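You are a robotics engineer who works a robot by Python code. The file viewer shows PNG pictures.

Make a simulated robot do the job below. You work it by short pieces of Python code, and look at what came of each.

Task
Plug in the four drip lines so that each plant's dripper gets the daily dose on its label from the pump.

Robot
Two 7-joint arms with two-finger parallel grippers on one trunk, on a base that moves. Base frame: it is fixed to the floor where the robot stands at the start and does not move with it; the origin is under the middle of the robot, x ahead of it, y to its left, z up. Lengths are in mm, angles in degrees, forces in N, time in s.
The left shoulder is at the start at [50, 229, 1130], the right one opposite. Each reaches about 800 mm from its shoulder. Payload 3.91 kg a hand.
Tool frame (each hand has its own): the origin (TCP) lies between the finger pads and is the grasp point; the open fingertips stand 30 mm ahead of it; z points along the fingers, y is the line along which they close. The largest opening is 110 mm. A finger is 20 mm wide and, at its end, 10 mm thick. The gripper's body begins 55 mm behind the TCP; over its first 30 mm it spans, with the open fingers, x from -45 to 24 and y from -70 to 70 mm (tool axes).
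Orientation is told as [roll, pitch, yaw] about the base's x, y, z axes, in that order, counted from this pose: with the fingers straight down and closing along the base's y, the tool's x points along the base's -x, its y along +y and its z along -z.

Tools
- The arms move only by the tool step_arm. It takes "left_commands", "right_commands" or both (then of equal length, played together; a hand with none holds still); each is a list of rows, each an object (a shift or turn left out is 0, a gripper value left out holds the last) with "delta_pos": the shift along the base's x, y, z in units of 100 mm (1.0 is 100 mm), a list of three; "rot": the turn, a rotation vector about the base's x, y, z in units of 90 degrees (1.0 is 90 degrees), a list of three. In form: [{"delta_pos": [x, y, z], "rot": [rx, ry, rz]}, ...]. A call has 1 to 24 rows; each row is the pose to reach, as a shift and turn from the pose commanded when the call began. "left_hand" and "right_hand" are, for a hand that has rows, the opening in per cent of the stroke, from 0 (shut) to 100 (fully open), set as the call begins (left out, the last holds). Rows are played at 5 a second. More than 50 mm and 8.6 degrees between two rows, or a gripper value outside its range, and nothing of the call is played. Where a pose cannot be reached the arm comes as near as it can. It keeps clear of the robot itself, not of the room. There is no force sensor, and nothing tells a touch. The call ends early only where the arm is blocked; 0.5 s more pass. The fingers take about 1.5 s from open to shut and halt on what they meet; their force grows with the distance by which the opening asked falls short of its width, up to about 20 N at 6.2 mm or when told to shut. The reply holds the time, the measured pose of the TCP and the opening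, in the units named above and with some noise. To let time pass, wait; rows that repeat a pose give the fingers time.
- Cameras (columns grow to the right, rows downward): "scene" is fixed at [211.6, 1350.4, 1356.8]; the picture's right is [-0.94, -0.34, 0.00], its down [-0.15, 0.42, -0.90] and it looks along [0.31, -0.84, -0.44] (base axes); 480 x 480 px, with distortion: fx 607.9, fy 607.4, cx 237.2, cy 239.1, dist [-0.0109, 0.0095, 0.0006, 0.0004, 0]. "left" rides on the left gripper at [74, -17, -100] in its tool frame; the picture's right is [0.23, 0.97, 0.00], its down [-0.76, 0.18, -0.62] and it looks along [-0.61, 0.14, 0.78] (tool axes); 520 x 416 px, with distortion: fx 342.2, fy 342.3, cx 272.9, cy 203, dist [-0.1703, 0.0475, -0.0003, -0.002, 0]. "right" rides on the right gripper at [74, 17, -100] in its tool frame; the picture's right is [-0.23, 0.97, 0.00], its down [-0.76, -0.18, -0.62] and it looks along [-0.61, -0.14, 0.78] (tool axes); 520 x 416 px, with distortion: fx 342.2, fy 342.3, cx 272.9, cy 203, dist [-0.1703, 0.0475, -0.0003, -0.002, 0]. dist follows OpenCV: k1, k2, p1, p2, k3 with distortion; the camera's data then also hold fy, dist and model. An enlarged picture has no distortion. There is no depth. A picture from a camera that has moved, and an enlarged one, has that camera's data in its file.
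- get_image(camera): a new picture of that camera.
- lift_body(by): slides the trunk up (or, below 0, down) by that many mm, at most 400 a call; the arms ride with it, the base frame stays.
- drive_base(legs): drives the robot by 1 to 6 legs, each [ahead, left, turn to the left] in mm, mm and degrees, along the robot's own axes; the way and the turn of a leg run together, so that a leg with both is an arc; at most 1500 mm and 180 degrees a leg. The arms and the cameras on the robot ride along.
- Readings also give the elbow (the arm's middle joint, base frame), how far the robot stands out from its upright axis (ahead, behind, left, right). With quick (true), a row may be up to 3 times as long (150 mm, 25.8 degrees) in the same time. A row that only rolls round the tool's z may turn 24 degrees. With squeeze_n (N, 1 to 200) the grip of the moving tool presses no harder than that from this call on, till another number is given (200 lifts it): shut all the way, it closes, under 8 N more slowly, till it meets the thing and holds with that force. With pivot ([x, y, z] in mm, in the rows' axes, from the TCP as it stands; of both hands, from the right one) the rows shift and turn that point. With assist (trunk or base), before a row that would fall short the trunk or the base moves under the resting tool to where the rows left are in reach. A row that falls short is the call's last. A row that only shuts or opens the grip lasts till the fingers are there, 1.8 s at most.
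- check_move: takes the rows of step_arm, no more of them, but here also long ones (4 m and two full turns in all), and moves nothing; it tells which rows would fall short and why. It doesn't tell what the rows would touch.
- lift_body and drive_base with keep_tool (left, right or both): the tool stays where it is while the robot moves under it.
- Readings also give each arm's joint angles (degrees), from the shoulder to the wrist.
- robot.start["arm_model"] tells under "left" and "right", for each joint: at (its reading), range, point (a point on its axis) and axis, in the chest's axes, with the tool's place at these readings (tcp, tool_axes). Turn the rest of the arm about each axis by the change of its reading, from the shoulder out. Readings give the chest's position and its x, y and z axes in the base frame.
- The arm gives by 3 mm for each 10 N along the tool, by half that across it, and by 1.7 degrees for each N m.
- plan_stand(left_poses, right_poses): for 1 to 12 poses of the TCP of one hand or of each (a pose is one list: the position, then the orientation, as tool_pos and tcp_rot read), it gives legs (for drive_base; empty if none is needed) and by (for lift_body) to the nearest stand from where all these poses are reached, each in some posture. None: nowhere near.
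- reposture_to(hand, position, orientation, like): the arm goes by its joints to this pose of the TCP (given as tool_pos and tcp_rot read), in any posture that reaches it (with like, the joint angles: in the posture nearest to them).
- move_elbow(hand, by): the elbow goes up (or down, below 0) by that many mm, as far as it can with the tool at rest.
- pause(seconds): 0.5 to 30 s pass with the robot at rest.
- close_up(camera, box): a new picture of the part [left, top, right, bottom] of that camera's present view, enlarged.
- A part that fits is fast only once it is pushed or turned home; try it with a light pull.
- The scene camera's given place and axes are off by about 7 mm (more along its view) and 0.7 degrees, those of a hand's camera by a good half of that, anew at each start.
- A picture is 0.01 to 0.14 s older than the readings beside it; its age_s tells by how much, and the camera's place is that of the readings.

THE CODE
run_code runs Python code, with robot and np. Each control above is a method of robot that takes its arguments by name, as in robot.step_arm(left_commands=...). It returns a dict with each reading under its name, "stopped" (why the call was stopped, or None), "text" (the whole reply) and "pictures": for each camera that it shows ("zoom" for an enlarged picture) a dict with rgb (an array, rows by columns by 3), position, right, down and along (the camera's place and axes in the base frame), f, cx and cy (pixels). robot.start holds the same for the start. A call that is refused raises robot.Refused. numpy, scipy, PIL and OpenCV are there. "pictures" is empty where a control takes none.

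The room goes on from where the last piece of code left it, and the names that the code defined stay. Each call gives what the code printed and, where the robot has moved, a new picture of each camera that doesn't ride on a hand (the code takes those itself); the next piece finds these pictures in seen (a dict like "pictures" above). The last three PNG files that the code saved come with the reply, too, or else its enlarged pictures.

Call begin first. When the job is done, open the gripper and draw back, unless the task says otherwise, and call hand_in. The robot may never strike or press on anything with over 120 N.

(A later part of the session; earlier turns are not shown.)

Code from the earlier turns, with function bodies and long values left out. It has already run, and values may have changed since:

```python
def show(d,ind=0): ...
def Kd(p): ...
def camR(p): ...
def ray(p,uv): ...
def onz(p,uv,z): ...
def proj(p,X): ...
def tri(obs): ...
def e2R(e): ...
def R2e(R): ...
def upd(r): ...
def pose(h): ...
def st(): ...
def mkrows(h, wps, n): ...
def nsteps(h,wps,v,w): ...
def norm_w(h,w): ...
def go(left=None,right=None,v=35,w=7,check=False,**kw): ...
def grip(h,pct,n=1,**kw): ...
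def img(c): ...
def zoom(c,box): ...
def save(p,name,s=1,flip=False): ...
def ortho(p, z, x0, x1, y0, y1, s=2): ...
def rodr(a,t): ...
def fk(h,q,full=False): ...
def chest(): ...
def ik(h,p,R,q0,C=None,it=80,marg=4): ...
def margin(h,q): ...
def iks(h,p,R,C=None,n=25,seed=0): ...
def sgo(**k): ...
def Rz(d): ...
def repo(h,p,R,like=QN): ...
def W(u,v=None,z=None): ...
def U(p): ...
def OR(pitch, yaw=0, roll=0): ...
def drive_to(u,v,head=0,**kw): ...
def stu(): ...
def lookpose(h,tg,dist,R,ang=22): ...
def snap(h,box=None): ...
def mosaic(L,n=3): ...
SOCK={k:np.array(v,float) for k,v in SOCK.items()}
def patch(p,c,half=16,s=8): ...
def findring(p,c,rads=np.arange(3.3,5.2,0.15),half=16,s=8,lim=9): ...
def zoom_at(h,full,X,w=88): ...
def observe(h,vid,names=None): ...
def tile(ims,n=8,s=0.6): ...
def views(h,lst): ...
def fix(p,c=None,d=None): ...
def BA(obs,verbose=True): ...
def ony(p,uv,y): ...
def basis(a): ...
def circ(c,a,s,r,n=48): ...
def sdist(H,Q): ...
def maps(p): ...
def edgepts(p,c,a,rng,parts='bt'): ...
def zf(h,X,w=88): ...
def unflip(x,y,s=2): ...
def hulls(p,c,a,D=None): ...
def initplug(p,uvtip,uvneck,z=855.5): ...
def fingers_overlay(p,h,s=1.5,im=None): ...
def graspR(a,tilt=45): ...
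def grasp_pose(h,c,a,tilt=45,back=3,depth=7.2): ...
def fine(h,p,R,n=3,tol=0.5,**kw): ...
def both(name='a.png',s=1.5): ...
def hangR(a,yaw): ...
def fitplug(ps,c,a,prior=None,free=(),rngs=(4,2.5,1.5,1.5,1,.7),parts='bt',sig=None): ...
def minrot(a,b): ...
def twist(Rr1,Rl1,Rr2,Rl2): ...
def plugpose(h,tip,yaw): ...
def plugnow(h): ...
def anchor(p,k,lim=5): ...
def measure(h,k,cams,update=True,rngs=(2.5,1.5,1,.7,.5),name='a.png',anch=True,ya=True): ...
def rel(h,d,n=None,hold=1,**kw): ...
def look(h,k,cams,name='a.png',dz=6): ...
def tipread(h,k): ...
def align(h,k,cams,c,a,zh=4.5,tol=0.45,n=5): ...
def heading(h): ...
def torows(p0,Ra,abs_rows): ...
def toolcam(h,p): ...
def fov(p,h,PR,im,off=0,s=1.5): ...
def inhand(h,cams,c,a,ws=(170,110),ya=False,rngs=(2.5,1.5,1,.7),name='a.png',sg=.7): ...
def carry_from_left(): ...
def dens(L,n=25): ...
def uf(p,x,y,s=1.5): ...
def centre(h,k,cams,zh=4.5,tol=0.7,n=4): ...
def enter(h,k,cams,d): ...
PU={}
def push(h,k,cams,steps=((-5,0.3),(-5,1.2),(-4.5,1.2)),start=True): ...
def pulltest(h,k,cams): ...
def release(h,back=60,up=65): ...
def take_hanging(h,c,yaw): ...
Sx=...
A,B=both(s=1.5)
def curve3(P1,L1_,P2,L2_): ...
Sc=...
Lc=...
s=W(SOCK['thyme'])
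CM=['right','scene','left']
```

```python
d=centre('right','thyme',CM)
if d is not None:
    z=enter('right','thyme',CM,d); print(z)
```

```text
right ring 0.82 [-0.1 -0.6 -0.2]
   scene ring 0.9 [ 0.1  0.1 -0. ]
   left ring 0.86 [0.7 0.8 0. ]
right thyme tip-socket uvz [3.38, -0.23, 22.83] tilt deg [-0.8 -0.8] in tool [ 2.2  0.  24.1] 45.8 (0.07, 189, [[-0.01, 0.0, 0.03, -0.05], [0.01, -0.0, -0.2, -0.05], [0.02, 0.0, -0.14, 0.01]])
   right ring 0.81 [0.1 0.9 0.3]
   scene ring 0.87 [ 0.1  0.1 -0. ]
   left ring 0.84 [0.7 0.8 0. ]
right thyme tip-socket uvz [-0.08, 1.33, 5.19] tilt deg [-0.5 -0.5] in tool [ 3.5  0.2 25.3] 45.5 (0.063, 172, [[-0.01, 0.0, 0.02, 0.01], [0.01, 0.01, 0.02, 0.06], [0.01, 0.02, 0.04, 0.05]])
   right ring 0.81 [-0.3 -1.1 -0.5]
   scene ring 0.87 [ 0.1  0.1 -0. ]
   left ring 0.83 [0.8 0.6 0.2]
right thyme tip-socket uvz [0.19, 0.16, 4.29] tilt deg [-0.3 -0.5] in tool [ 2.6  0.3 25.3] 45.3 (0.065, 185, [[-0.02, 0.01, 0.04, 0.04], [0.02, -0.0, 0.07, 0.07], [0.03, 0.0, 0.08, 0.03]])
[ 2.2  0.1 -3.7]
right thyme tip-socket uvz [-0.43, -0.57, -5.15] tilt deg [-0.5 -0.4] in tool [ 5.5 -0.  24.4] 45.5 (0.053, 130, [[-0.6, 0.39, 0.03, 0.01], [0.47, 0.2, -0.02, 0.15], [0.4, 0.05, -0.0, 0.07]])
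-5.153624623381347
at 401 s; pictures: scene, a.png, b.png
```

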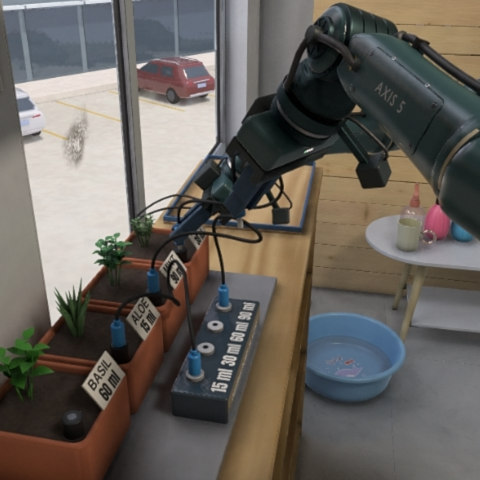

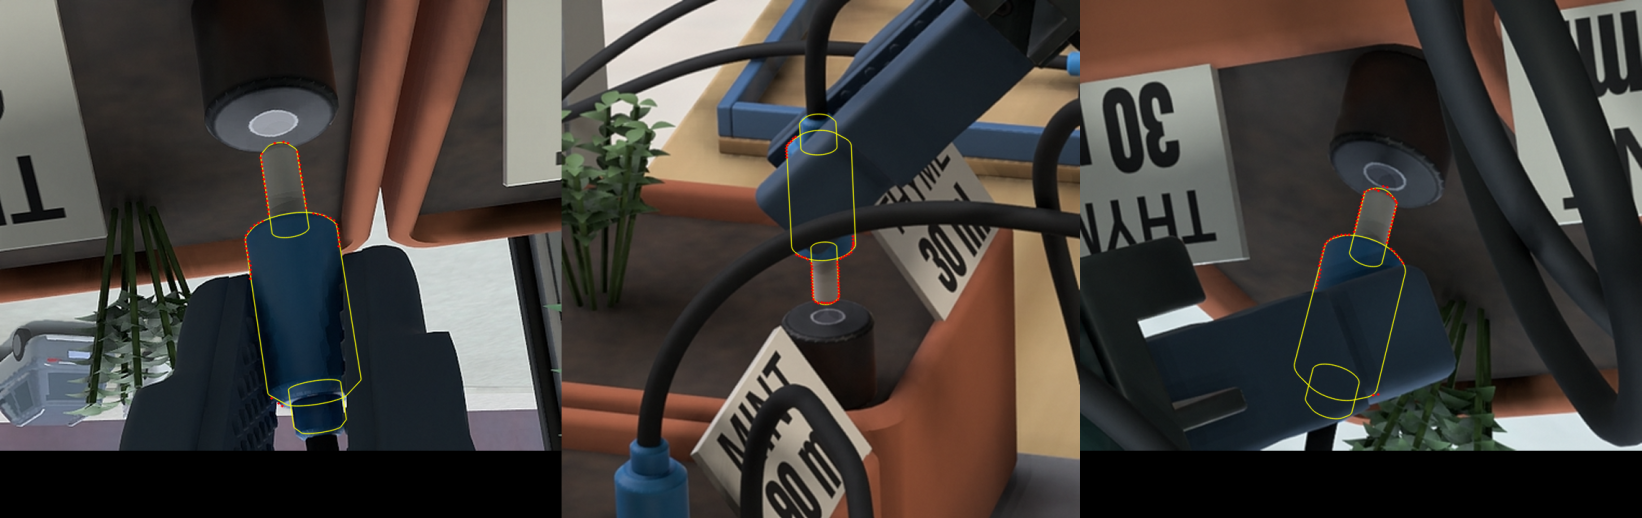

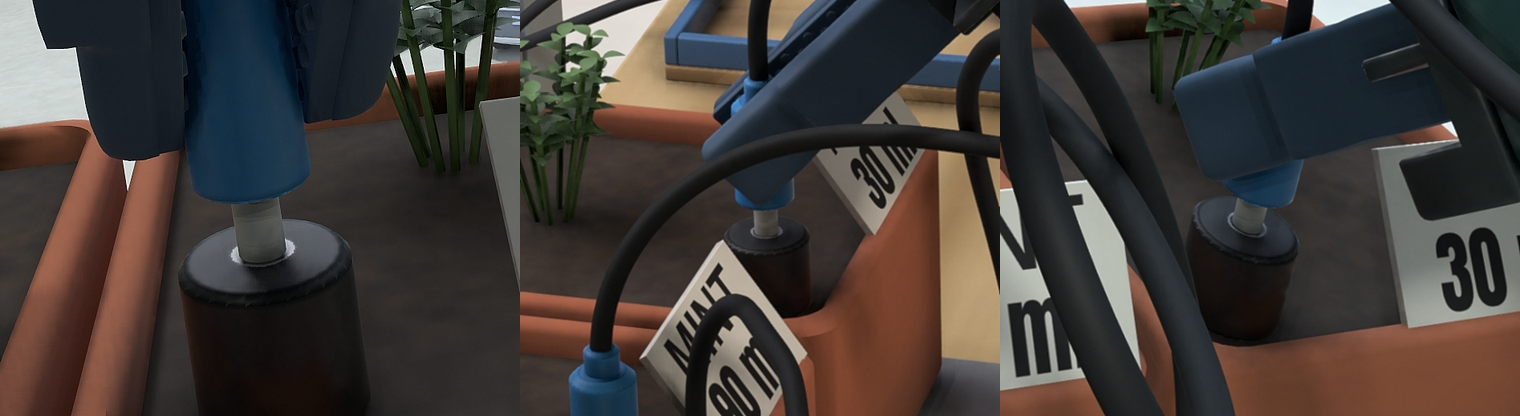

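```python
z=push('right','thyme',CM)
if z<-13 and pulltest('right','thyme',CM):
    release('right',70,45); upd(robot.pause(seconds=0.5)); both(); stu()
```

```text
{'cmd': -11.0, 'f': 0.8} [ 1.6 -0.5 -8.2] [ -0.6 -44.9  10.3] 13.4
{'cmd': -16.0, 'f': 2.0} [ 1.7  1.3 -8.5] [ -0.6 -45.   10.3] 13.4
{'cmd': -20.5, 'f': 3.2} [  0.8   0.1 -14.3] [ -0.7 -45.   10.4] 13.4
right thyme tip-socket uvz [-0.08, -0.1, -14.78] tilt deg [-0.8 -0.6] in tool [ 3.3  0.3 25.2] 45.9 (0.078, 62, [[-0.59, 0.35, -0.05, 0.0], [0.26, 0.5, -0.2, 0.0], [0.05, 0.28, 0.35, 0.0]])
pull [  0.6   0.1 -14.3] [  0.7  -0.  -14.3]
right thyme tip-socket uvz [0.42, -0.26, -14.41] tilt deg [-0.5 -0.2] in tool [ 2.8  0.1 25.2] 45.5 (0.09, 77, [[-0.29, 0.11, -0.04, 0.0], [-0.11, 0.11, -0.2, 0.0], [-0.23, 0.05, 0.15, 0.0]])
left uvz [ 514.8  723.1 1129.6] e [ -0.3 -35.  -30.2] w 13.6 q [78.2, 46.0, -72.1, 111.1, 66.8, -72.0, 33.8] elb [ 267.7 1032.5 1227.6]
right uvz [ 576.5  503.6 1018.9] e [ -0.1 -45.    9.8] w 25.4 q [48.9, 26.3, -57.1, 98.9, 21.8, -73.6, 48.1] elb [ 274.6  243.3 1086.9]
stand [ -6.1 591.4   0. ] 0.6 chest z 1266.9 t 410.5
at 410 s; pictures: scene, b.png, a.png
```

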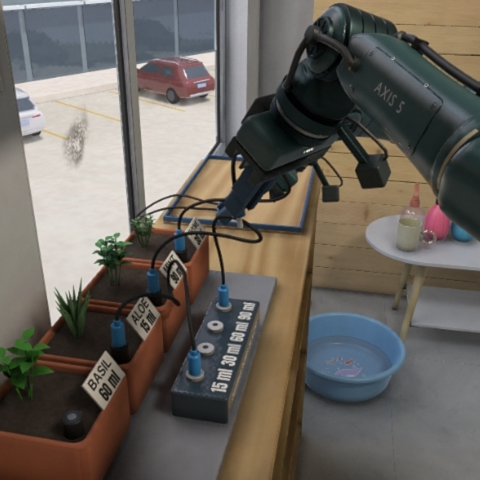

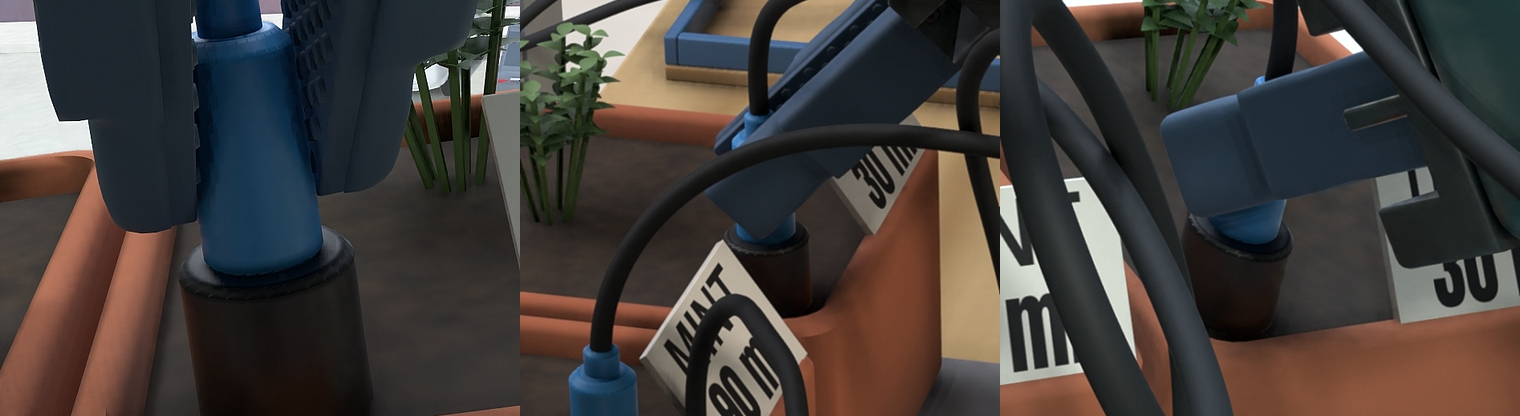

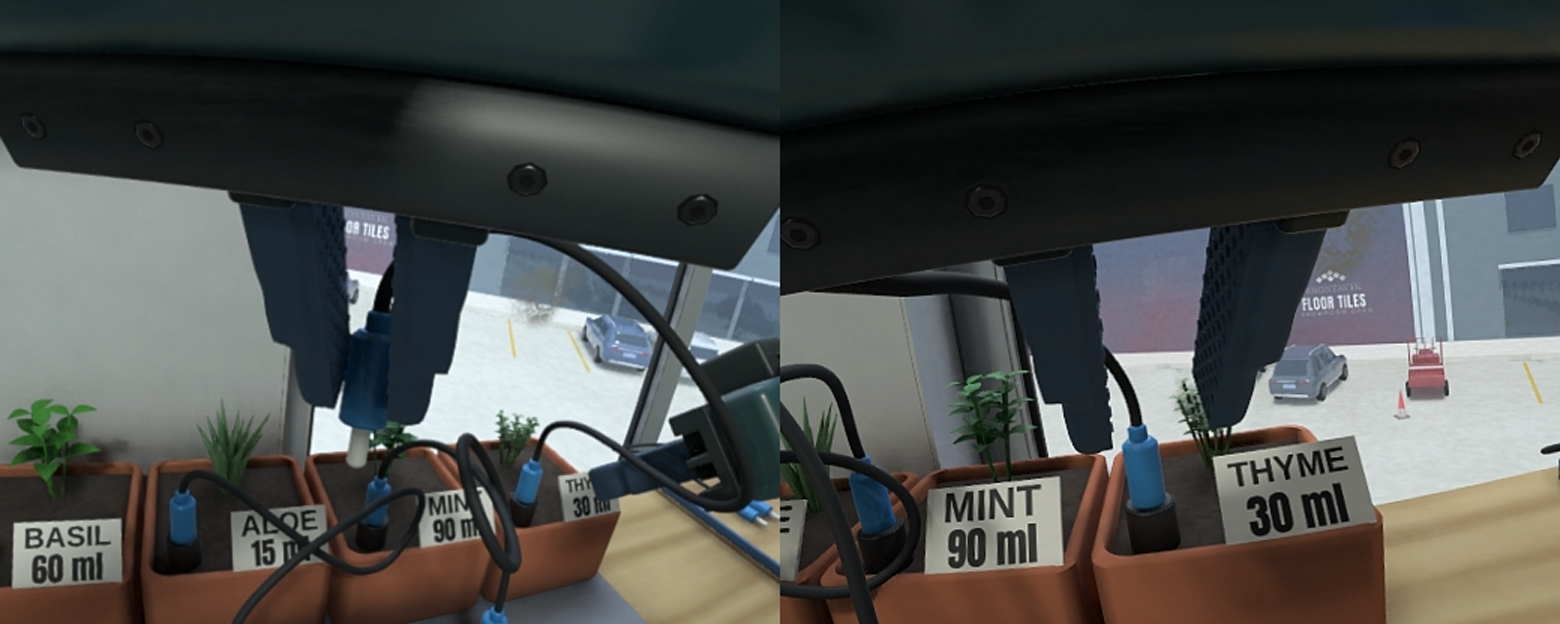

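```python
sgo(right=[(W(520,460,1020),OR(-45,20)),(W(440,460,1000),OR(-42,42))],v=25); grip('right',100)
sgo(left=[(W(530,780,1190),OR(-42,-25)),(W(640,770,1170),OR(-45,-20))],v=20); upd(robot.pause(seconds=1)); both(); save(snap('scene',[70,100,360,390]),'b.png',2)
```

```text
OFF left [ 2.   1.6 -1. ] 0.4
at 417 s; pictures: scene, a.png, b.png
```

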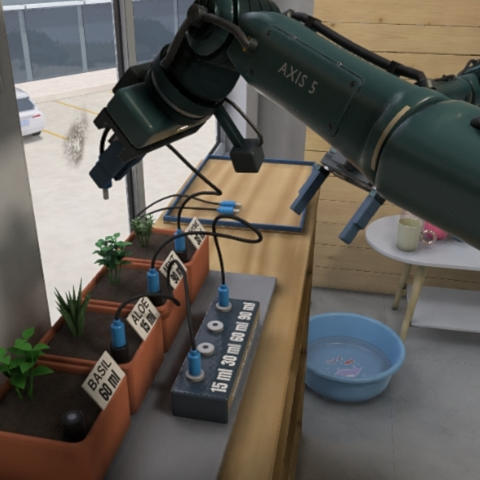

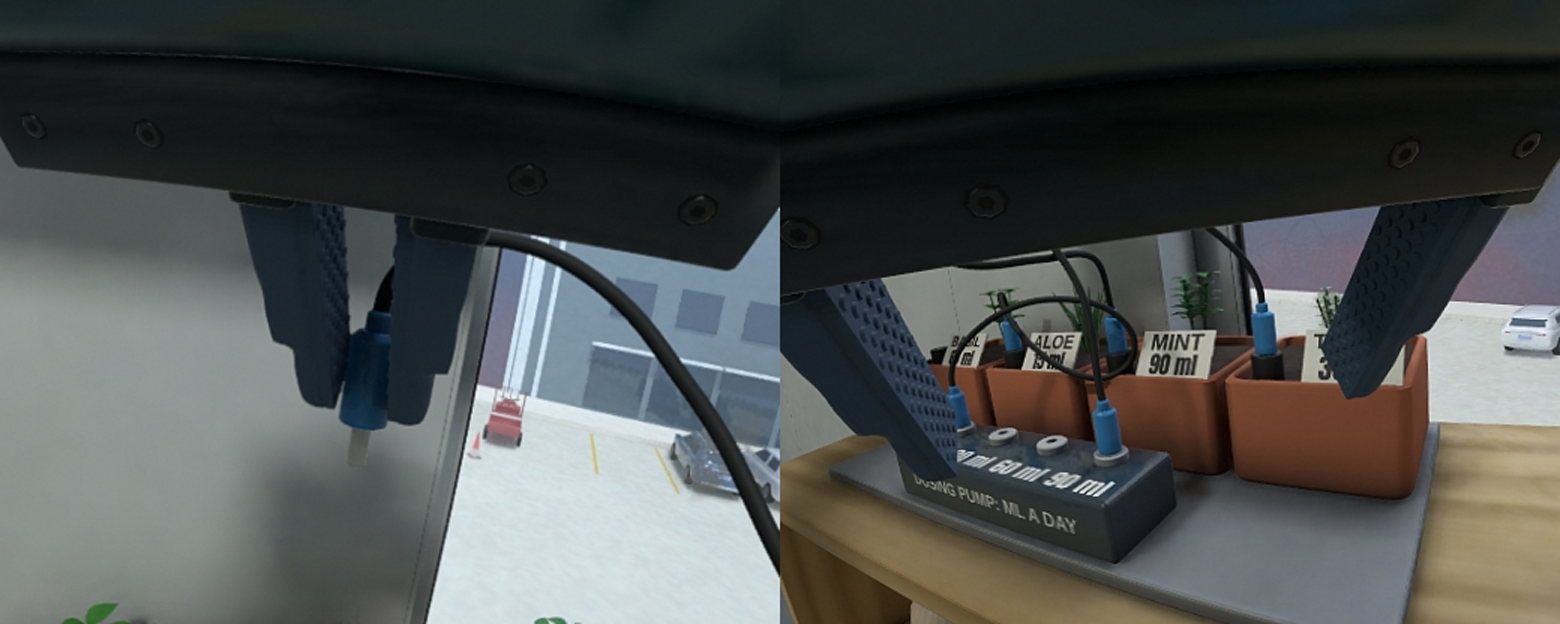

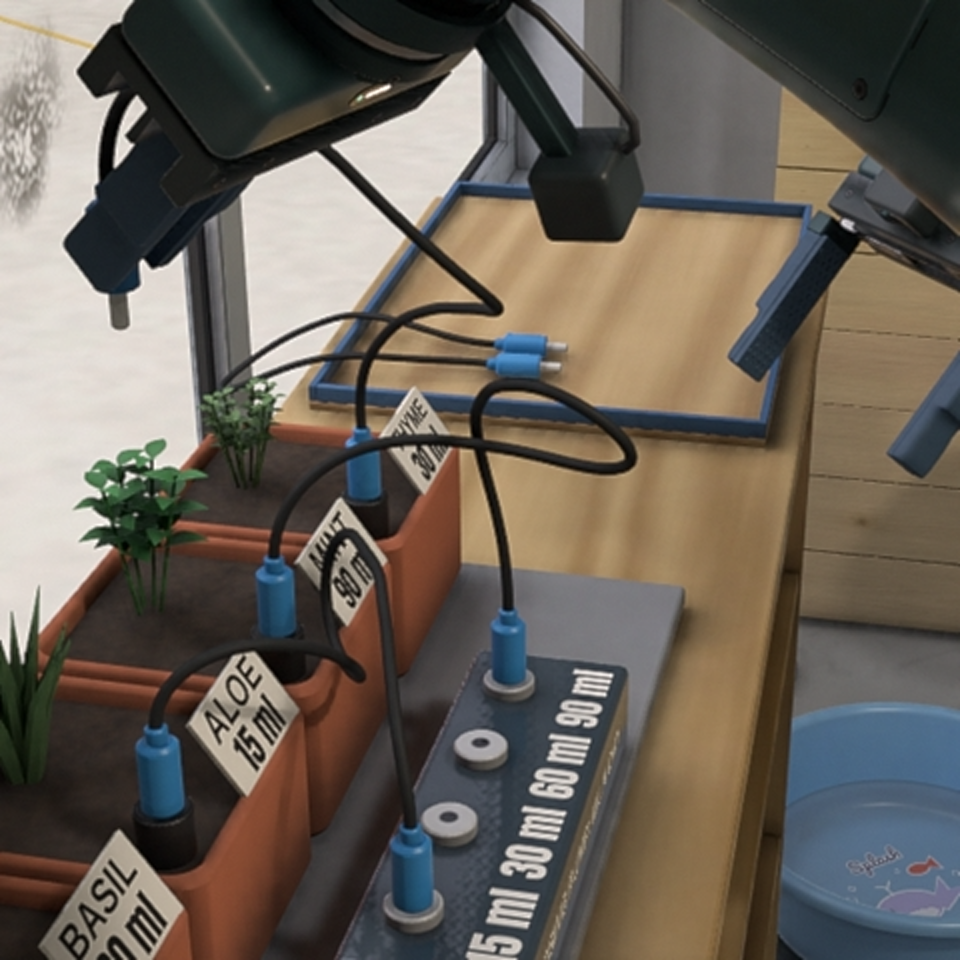

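```python
s=W(SOCK['o30'])
sgo(left=[plugpose('left',W(605,765,1070),-20),plugpose('left',W(548,760,1000),-20),plugpose('left',W(545,740,935),-20),plugpose('left',W(558,705,920),-20),plugpose('left',s+[0,0,19],-20)],v=15); upd(robot.pause(seconds=1)); stu(); both(); save(snap('scene',[70,100,360,390]),'b.png',1.6)
```

```text
left uvz [553.8 707.4 964.8] e [ -0.8 -44.8 -19.6] w 13.6 q [56.7, 38.7, -77.5, 100.0, 29.9, -52.7, 51.7] elb [ 259.  1003.7 1132.8]
right uvz [ 438.5  459.6 1000.9] e [ -0.3 -42.2  42.2] w 109.5 q [40.2, 54.6, -58.9, 124.3, 45.7, -55.3, 23.2] elb [ 184.3  121.5 1126. ]
stand [ -6.1 591.4   0. ] 0.6 chest z 1267.2 t 423.4
at 423 s; pictures: scene, a.png, b.png
```

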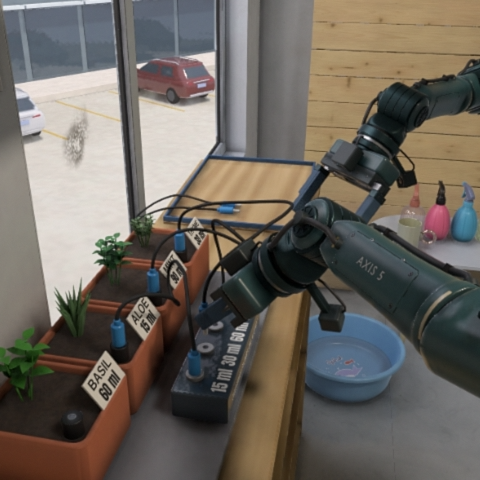

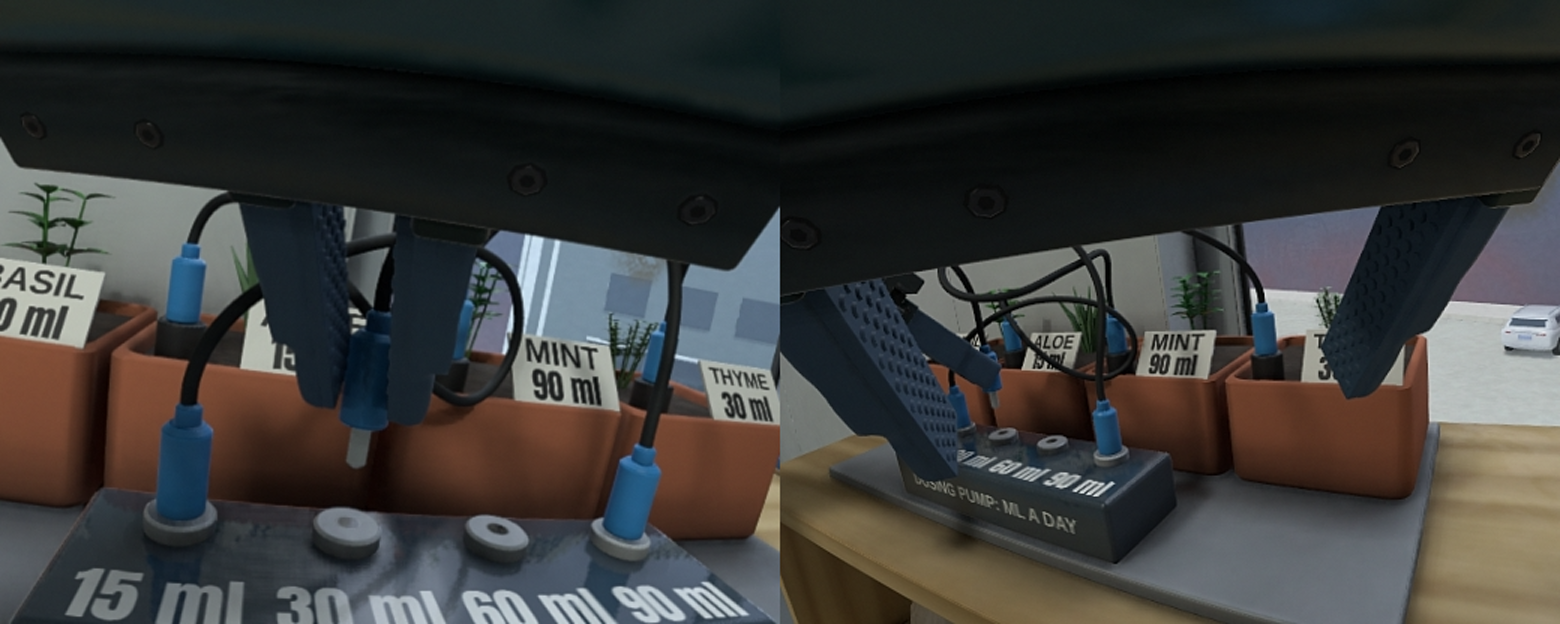

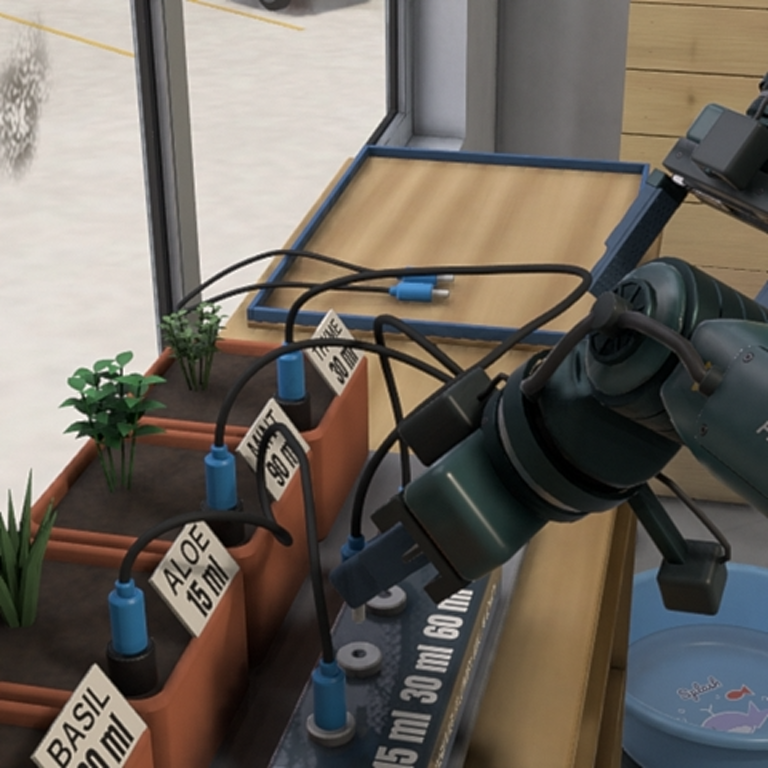

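```python
CM=['left','scene','right']
c,a=measure('left','o30',CM,rngs=(3,2.5,1.5,1,.7,.5),name='c.png')
if np.degrees(np.arccos(-a[2]))>1.2: go(left=plugpose('left',s+[0,0,14],-20),v=10); upd(robot.pause(seconds=0.5))
d=centre('left','o30',CM)
if d is not None: print(enter('left','o30',CM,d))
```

```text
left ring 0.65 [-0.3 -0.7 -0.2]
   scene ring 0.84 [-0.1 -0.1  0. ]
   right ring 0.79 [ 0.4 -0.6 -0.8]
left o30 tip-socket uvz [-0.67, 0.94, 20.16] tilt deg [-0.2 -0.2] in tool [-2.9  0.6 29.1] 45.0 (0.063, 172, [[-0.01, -0.01, -0.01, -0.0], [-0.0, 0.01, 0.05, -0.03], [0.0, 0.02, 0.05, -0.01]])
   left ring 0.67 [-0.2 -0.6 -0.2]
   scene ring 0.83 [-0.1 -0.1  0. ]
   right ring 0.78 [ 0.4 -0.6 -0.8]
left o30 tip-socket uvz [-0.55, 1.08, 20.14] tilt deg [-0.2 -0.1] in tool [-2.9  0.7 29.2] 44.9 (0.072, 172, [[-0.01, -0.01, -0.03, -0.01], [-0.01, 0.01, 0.01, 0.07], [0.01, 0.01, 0.06, -0.0]])
   left ring 0.61 [-0.2  0.4 -0.5]
   scene ring 0.79 [-0.1 -0.  -0. ]
   right ring 0.71 [ 0.5 -0.7 -0.8]
left o30 tip-socket uvz [0.38, -0.48, 5.14] tilt deg [-0.1 -0.3] in tool [-1.8  0.1 28.7] 44.8 (0.049, 172, [[-0.01, -0.0, -0.03, -0.01], [-0.01, 0.0, -0.03, -0.13], [0.01, 0.0, 0.11, 0.03]])
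[-1.2 -0.8 -2. ]
left o30 tip-socket uvz [0.55, -0.47, -1.4] tilt deg [-0.1 -0.4] in tool [-3.5  1.1 29.5] 45.2 (0.051, 148, [[-0.63, 0.59, -0.02, -0.0], [0.12, 0.08, -0.15, -0.23], [0.01, -0.63, 0.03, 0.0]])
-1.39517049515689
at 427 s; pictures: scene, c.png, a.png, b.png
```

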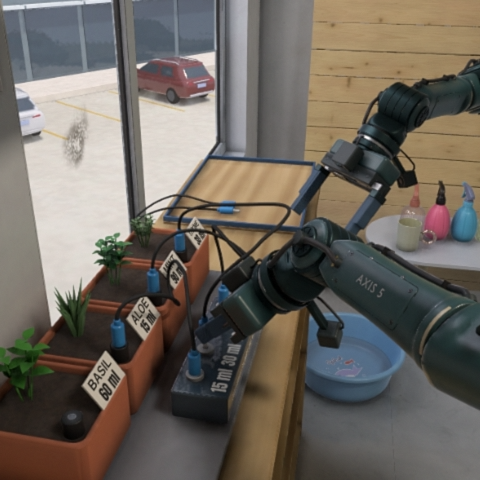

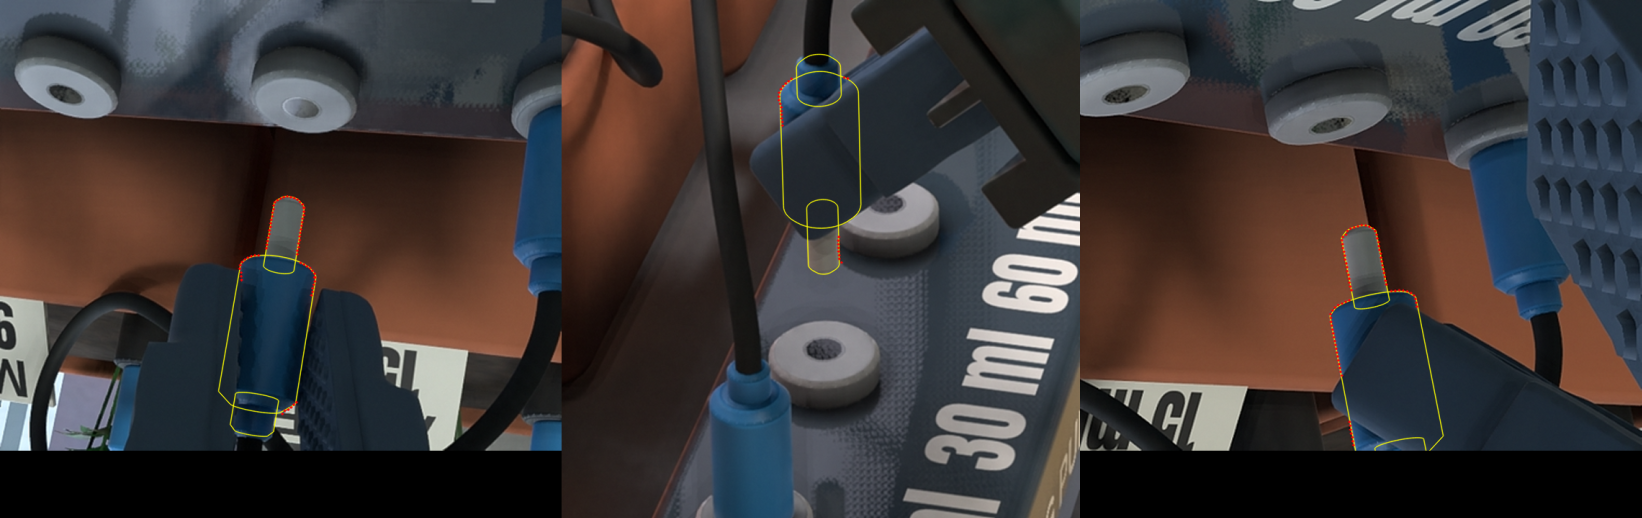

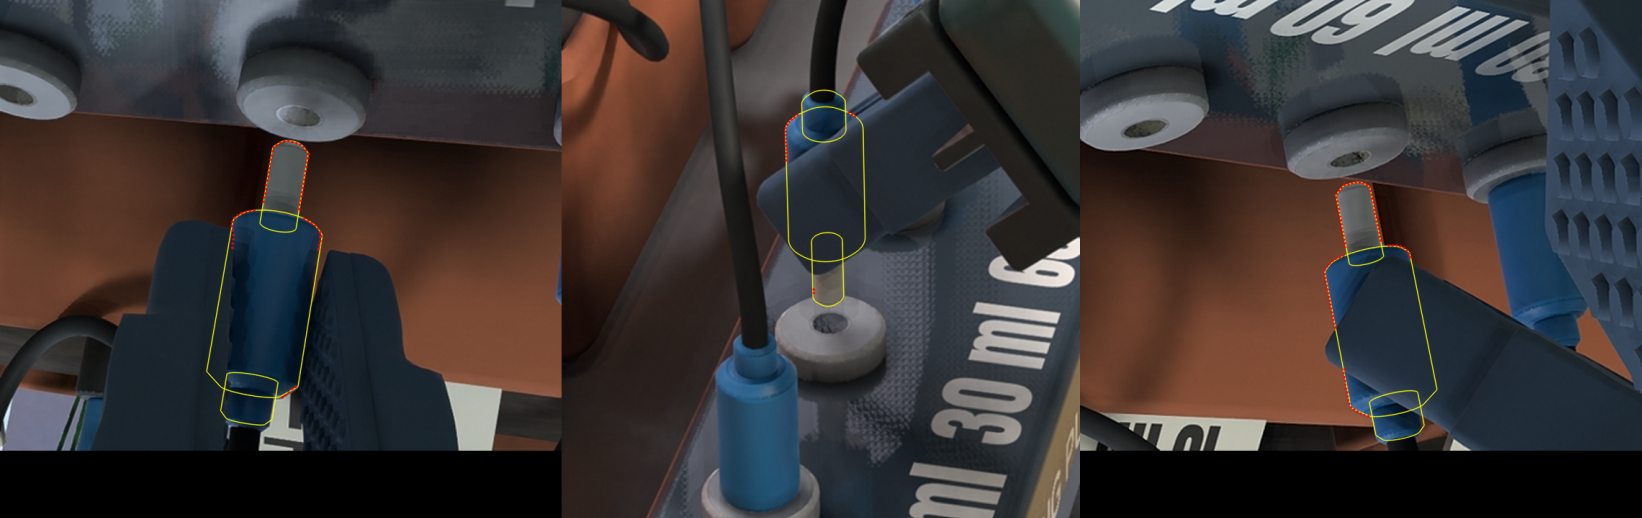

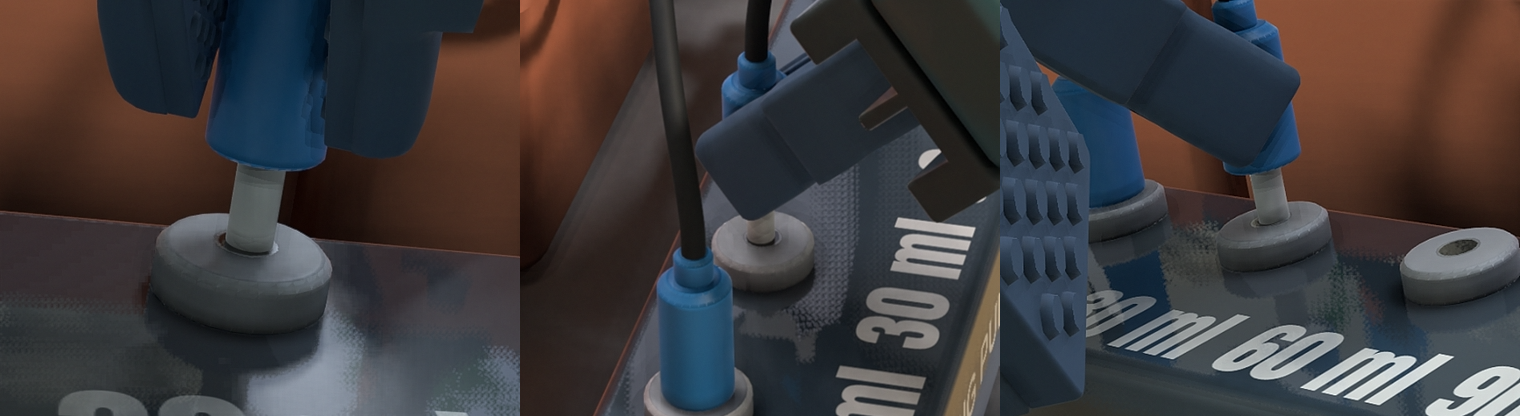

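```python
rel('left',W(-0.9,0.9,0.5),n=1,hold=3); print(tipread('left','o30'))
c,a=measure('left','o30',CM,update=False,anch=False,name=None); look('left','o30',CM,'b.png')
```

```text
[-2.1 -0.7 -4.5]
left o30 tip-socket uvz [-0.19, -0.14, -3.98] tilt deg [-0.5 -0.2] in tool [-3.4  1.4 29.6] 45.2 (0.055, 126, [[-0.64, 0.88, 0.1, 0.01], [0.23, -0.18, -0.01, 0.26], [0.11, -1.04, -0.01, 0.04]])
at 428 s; pictures: scene, b.png
```

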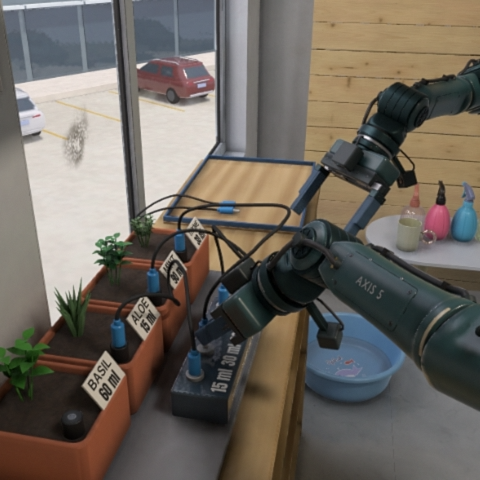

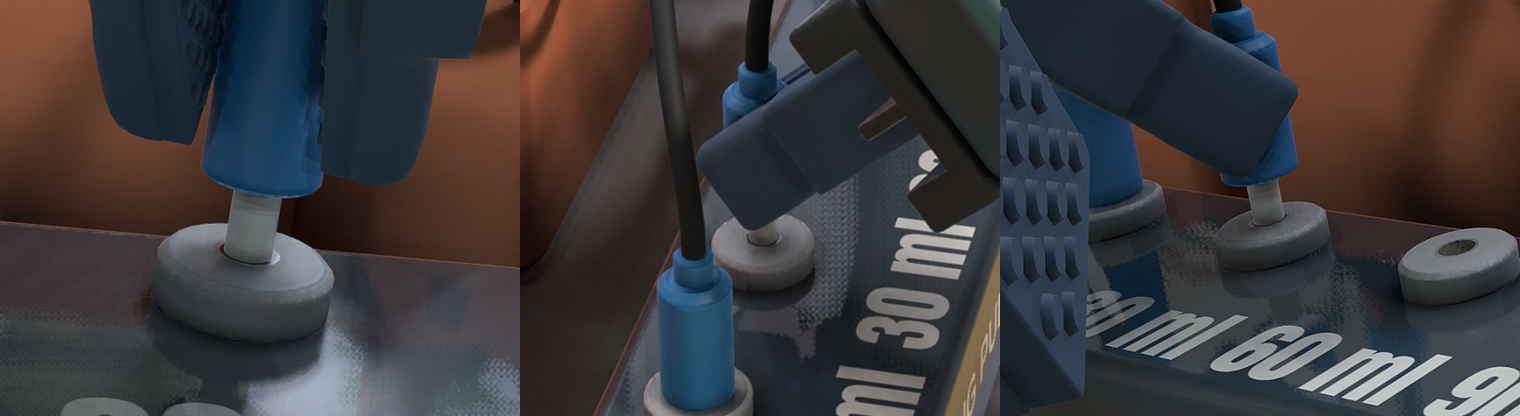

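```python
z=push('left','o30',CM,steps=((-5.5,0.3),(-5,1.2),(-4.5,1.2))); PU['cmd']+=0.5
if z<-13 and pulltest('left','o30',CM):
    release('left',70,8); upd(robot.pause(seconds=0.5)); both(); stu()
```

```text
{'cmd': -11.5, 'f': 0.8} [ 0.5 -0.2 -8.3] [ -0.5 -44.8 -19.9] 13.6
{'cmd': -16.5, 'f': 2.0} [ -1.6  -1.  -11.4] [ -0.6 -45.2 -19.8] 13.6
{'cmd': -21.0, 'f': 3.2} [  0.2  -1.  -14.6] [ -0.7 -45.3 -19.8] 13.6
left o30 tip-socket uvz [-0.19, 0.21, -14.02] tilt deg [-1.6  0. ] in tool [-2.3  1.3 28.4] 46.8 (0.066, 90, [[-0.79, -0.39, -0.04, 0.0], [-0.12, -0.04, 0.0, 0.0], [0.27, 0.19, -0.0, 0.07]])
pull [  0.2  -0.8 -14.6] [ -0.4  -0.6 -14.5]
left o30 tip-socket uvz [-0.45, 0.68, -13.93] tilt deg [-0.8 -0.3] in tool [-2.1  1.4 28.2] 45.4 (0.069, 97, [[-0.71, 0.71, -0.06, 0.0], [0.18, 0.18, 0.03, 0.0], [-0.09, -0.65, 0.02, 0.0]])
left uvz [489.9 731.5 938. ] e [ -0.6 -45.  -19.8] w 25.9 q [49.5, 47.2, -79.0, 112.0, 20.2, -52.9, 59.2] elb [ 216.7 1036.9 1126.1]
right uvz [ 440.1  461.1 1001.6] e [ -0.3 -42.2  42.3] w 109.5 q [40.3, 54.6, -58.9, 124.3, 45.8, -55.4, 23.2] elb [ 183.9  119.6 1127.3]
stand [ -6.2 591.4   0. ] 0.6 chest z 1266.0 t 437.0
at 437 s; pictures: scene, b.png, a.png
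```

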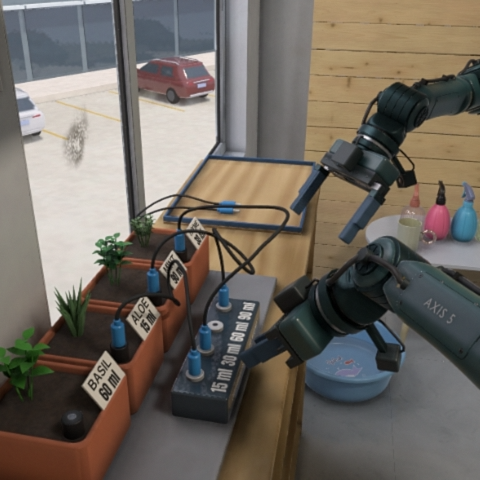

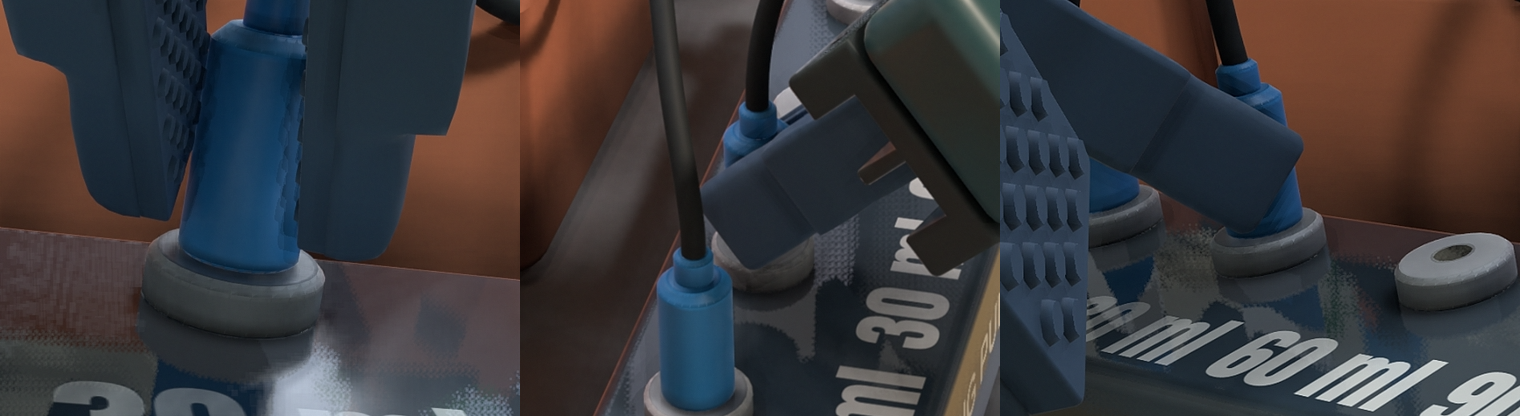

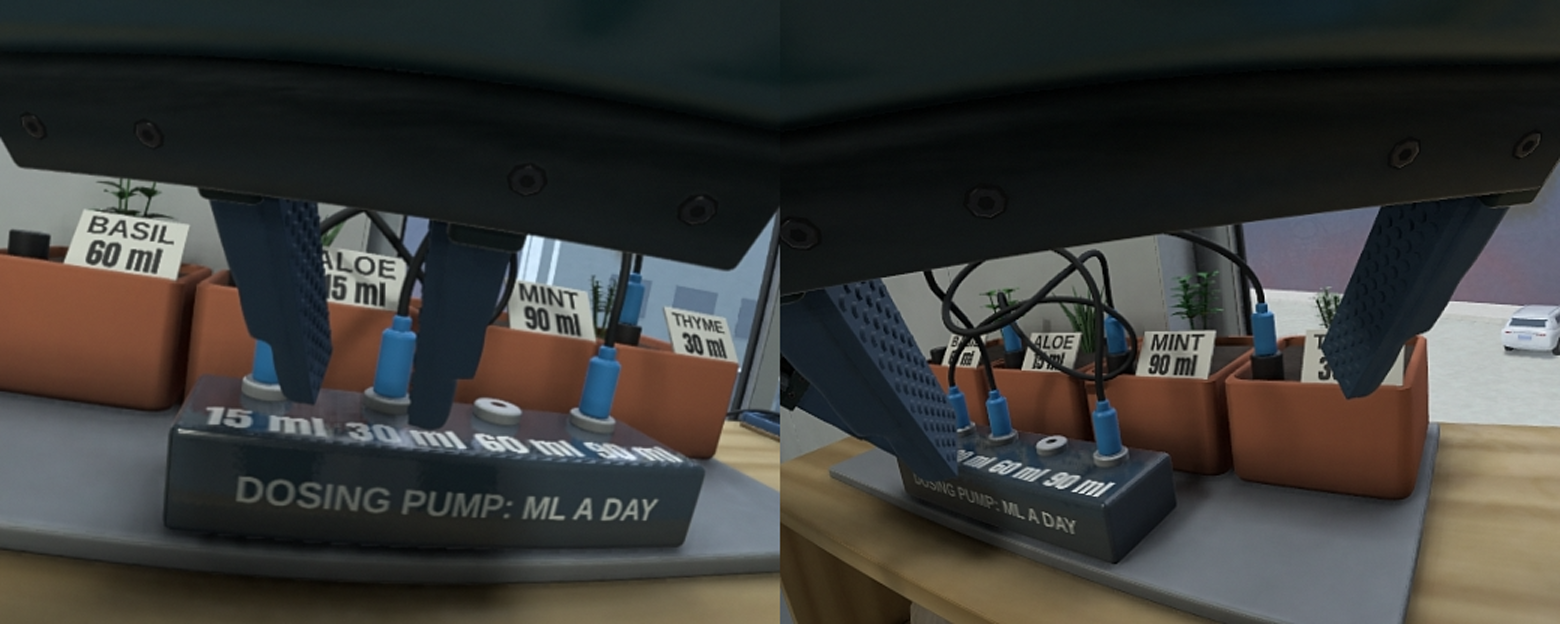

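```python
sgo(left=[(W(440,790,960),OR(-45,-20)),(W(430,800,1100),OR(-30,-25)),(W(490,790,1150),OR(-15,-35))],right=[(W(430,440,1040),OR(-40,35)),(W(430,440,1100),OR(-30,35)),(W(490,480,1150),OR(-15,35))],left_hand=100); upd(robot.pause(seconds=1))
A,B=both(); Sx=fix(snap('scene',[90,150,330,390])); save(Sx,'b.png',2)
```

```text
OFF right [ 1.4 -1.6 -2. ] 0.4
at 441 s; pictures: scene, a.png, b.png
```

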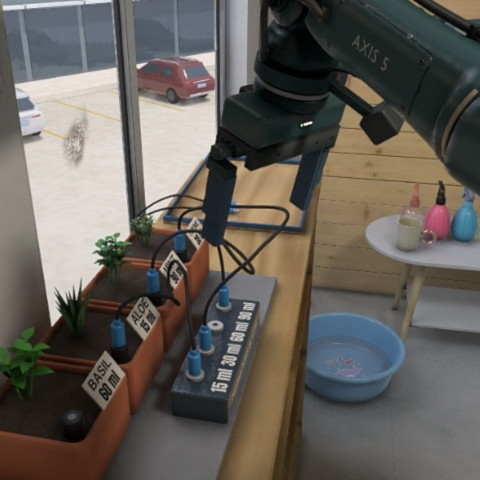

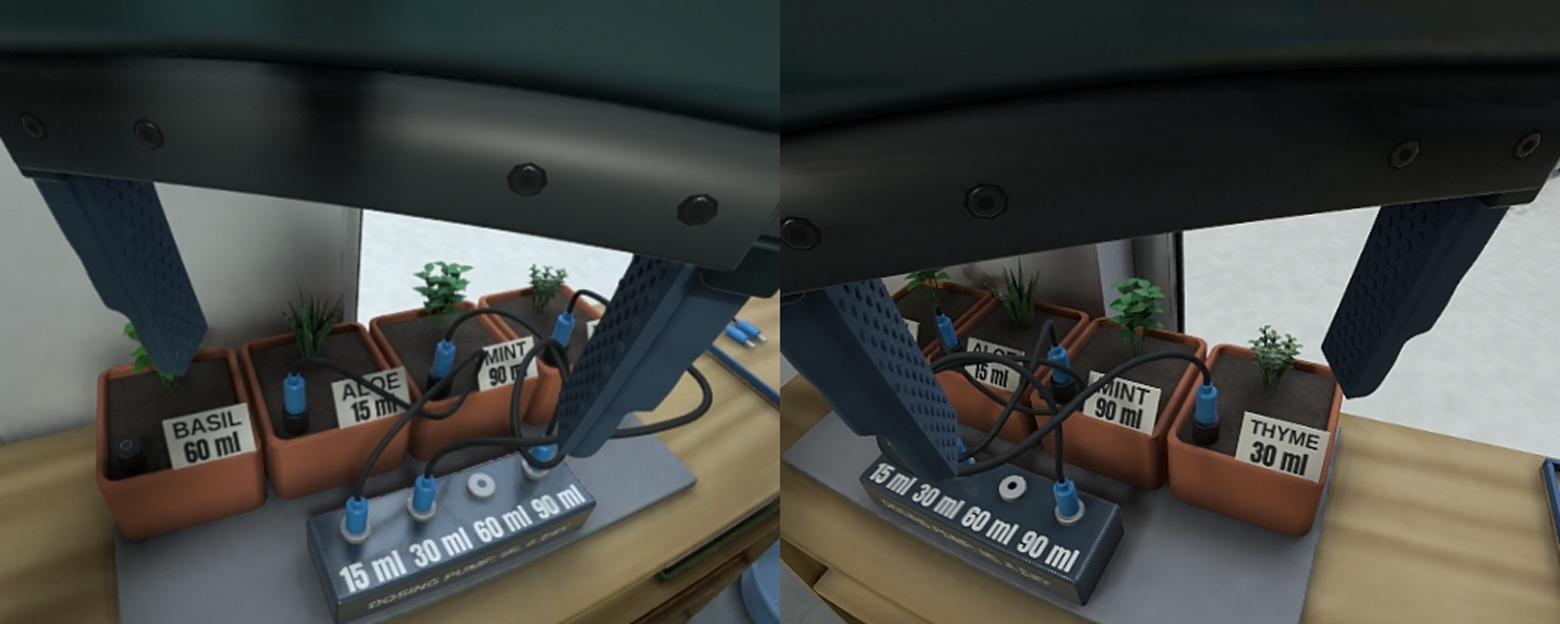

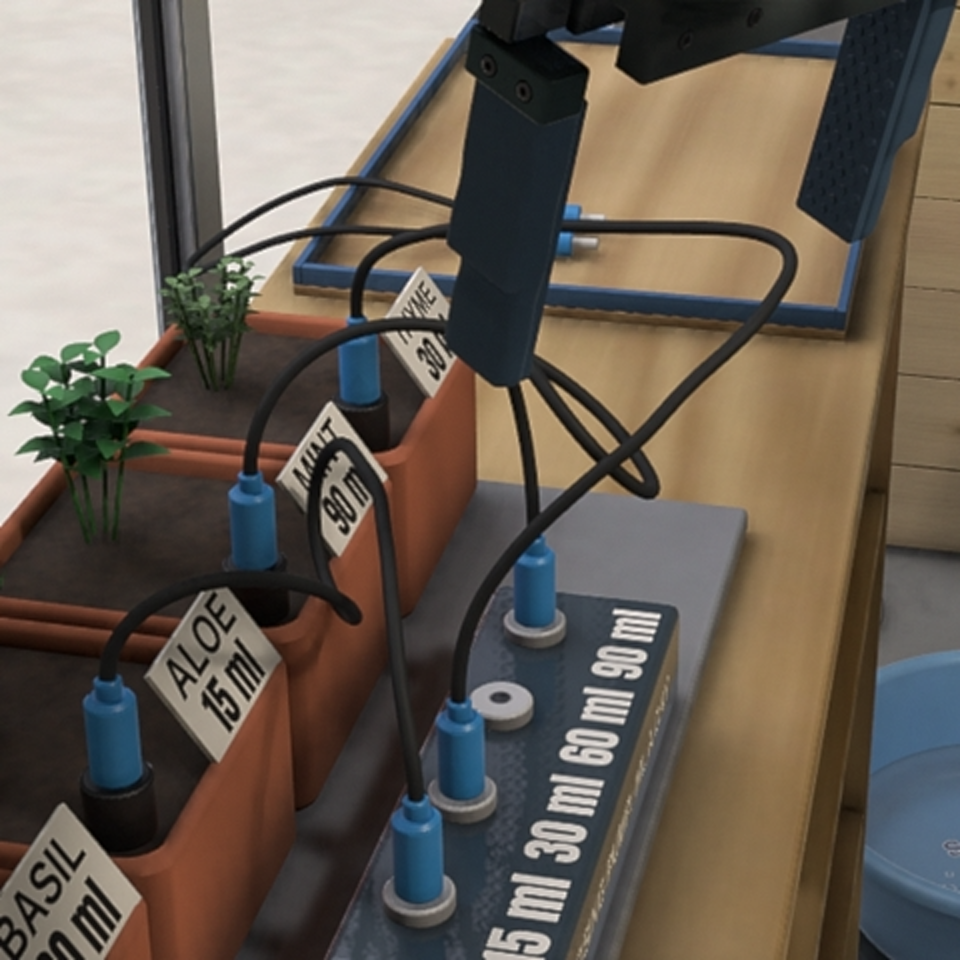

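```python
tg=W(550,630,1000)
sgo(left=lookpose('left',tg,360,OR(-15,-30)),right=lookpose('right',tg,360,OR(-15,35))); upd(robot.pause(seconds=1)); stu()
A=zf('left',tg,270);B=zf('right',tg,270); save(np.hstack([A['rgb'][::-1,::-1],B['rgb'][::-1,::-1]]),'a.png',1.5)
```

```text
OFF left [-2.6 11.2 -1.4] 1.4
OFF right [  3.3 -11.   -2.8] 1.7
left uvz [ 437.7  684.2 1208.3] e [  1.4 -14.3 -31.1] w 102.2 q [88.4, 32.4, -67.5, 109.8, 84.8, -101.6, 43.7] elb [ 318.8  973.6 1285.3]
right uvz [ 443.5  566.  1207.6] e [ -1.2 -13.7  36.1] w 102.0 q [87.9, 21.3, -67.5, 102.6, 82.1, -102.6, 42.7] elb [ 346.2  271.4 1281. ]
stand [ -6.1 591.4   0. ] 0.6 chest z 1284.8 t 444.2
at 447 s; pictures: scene, a.png
```

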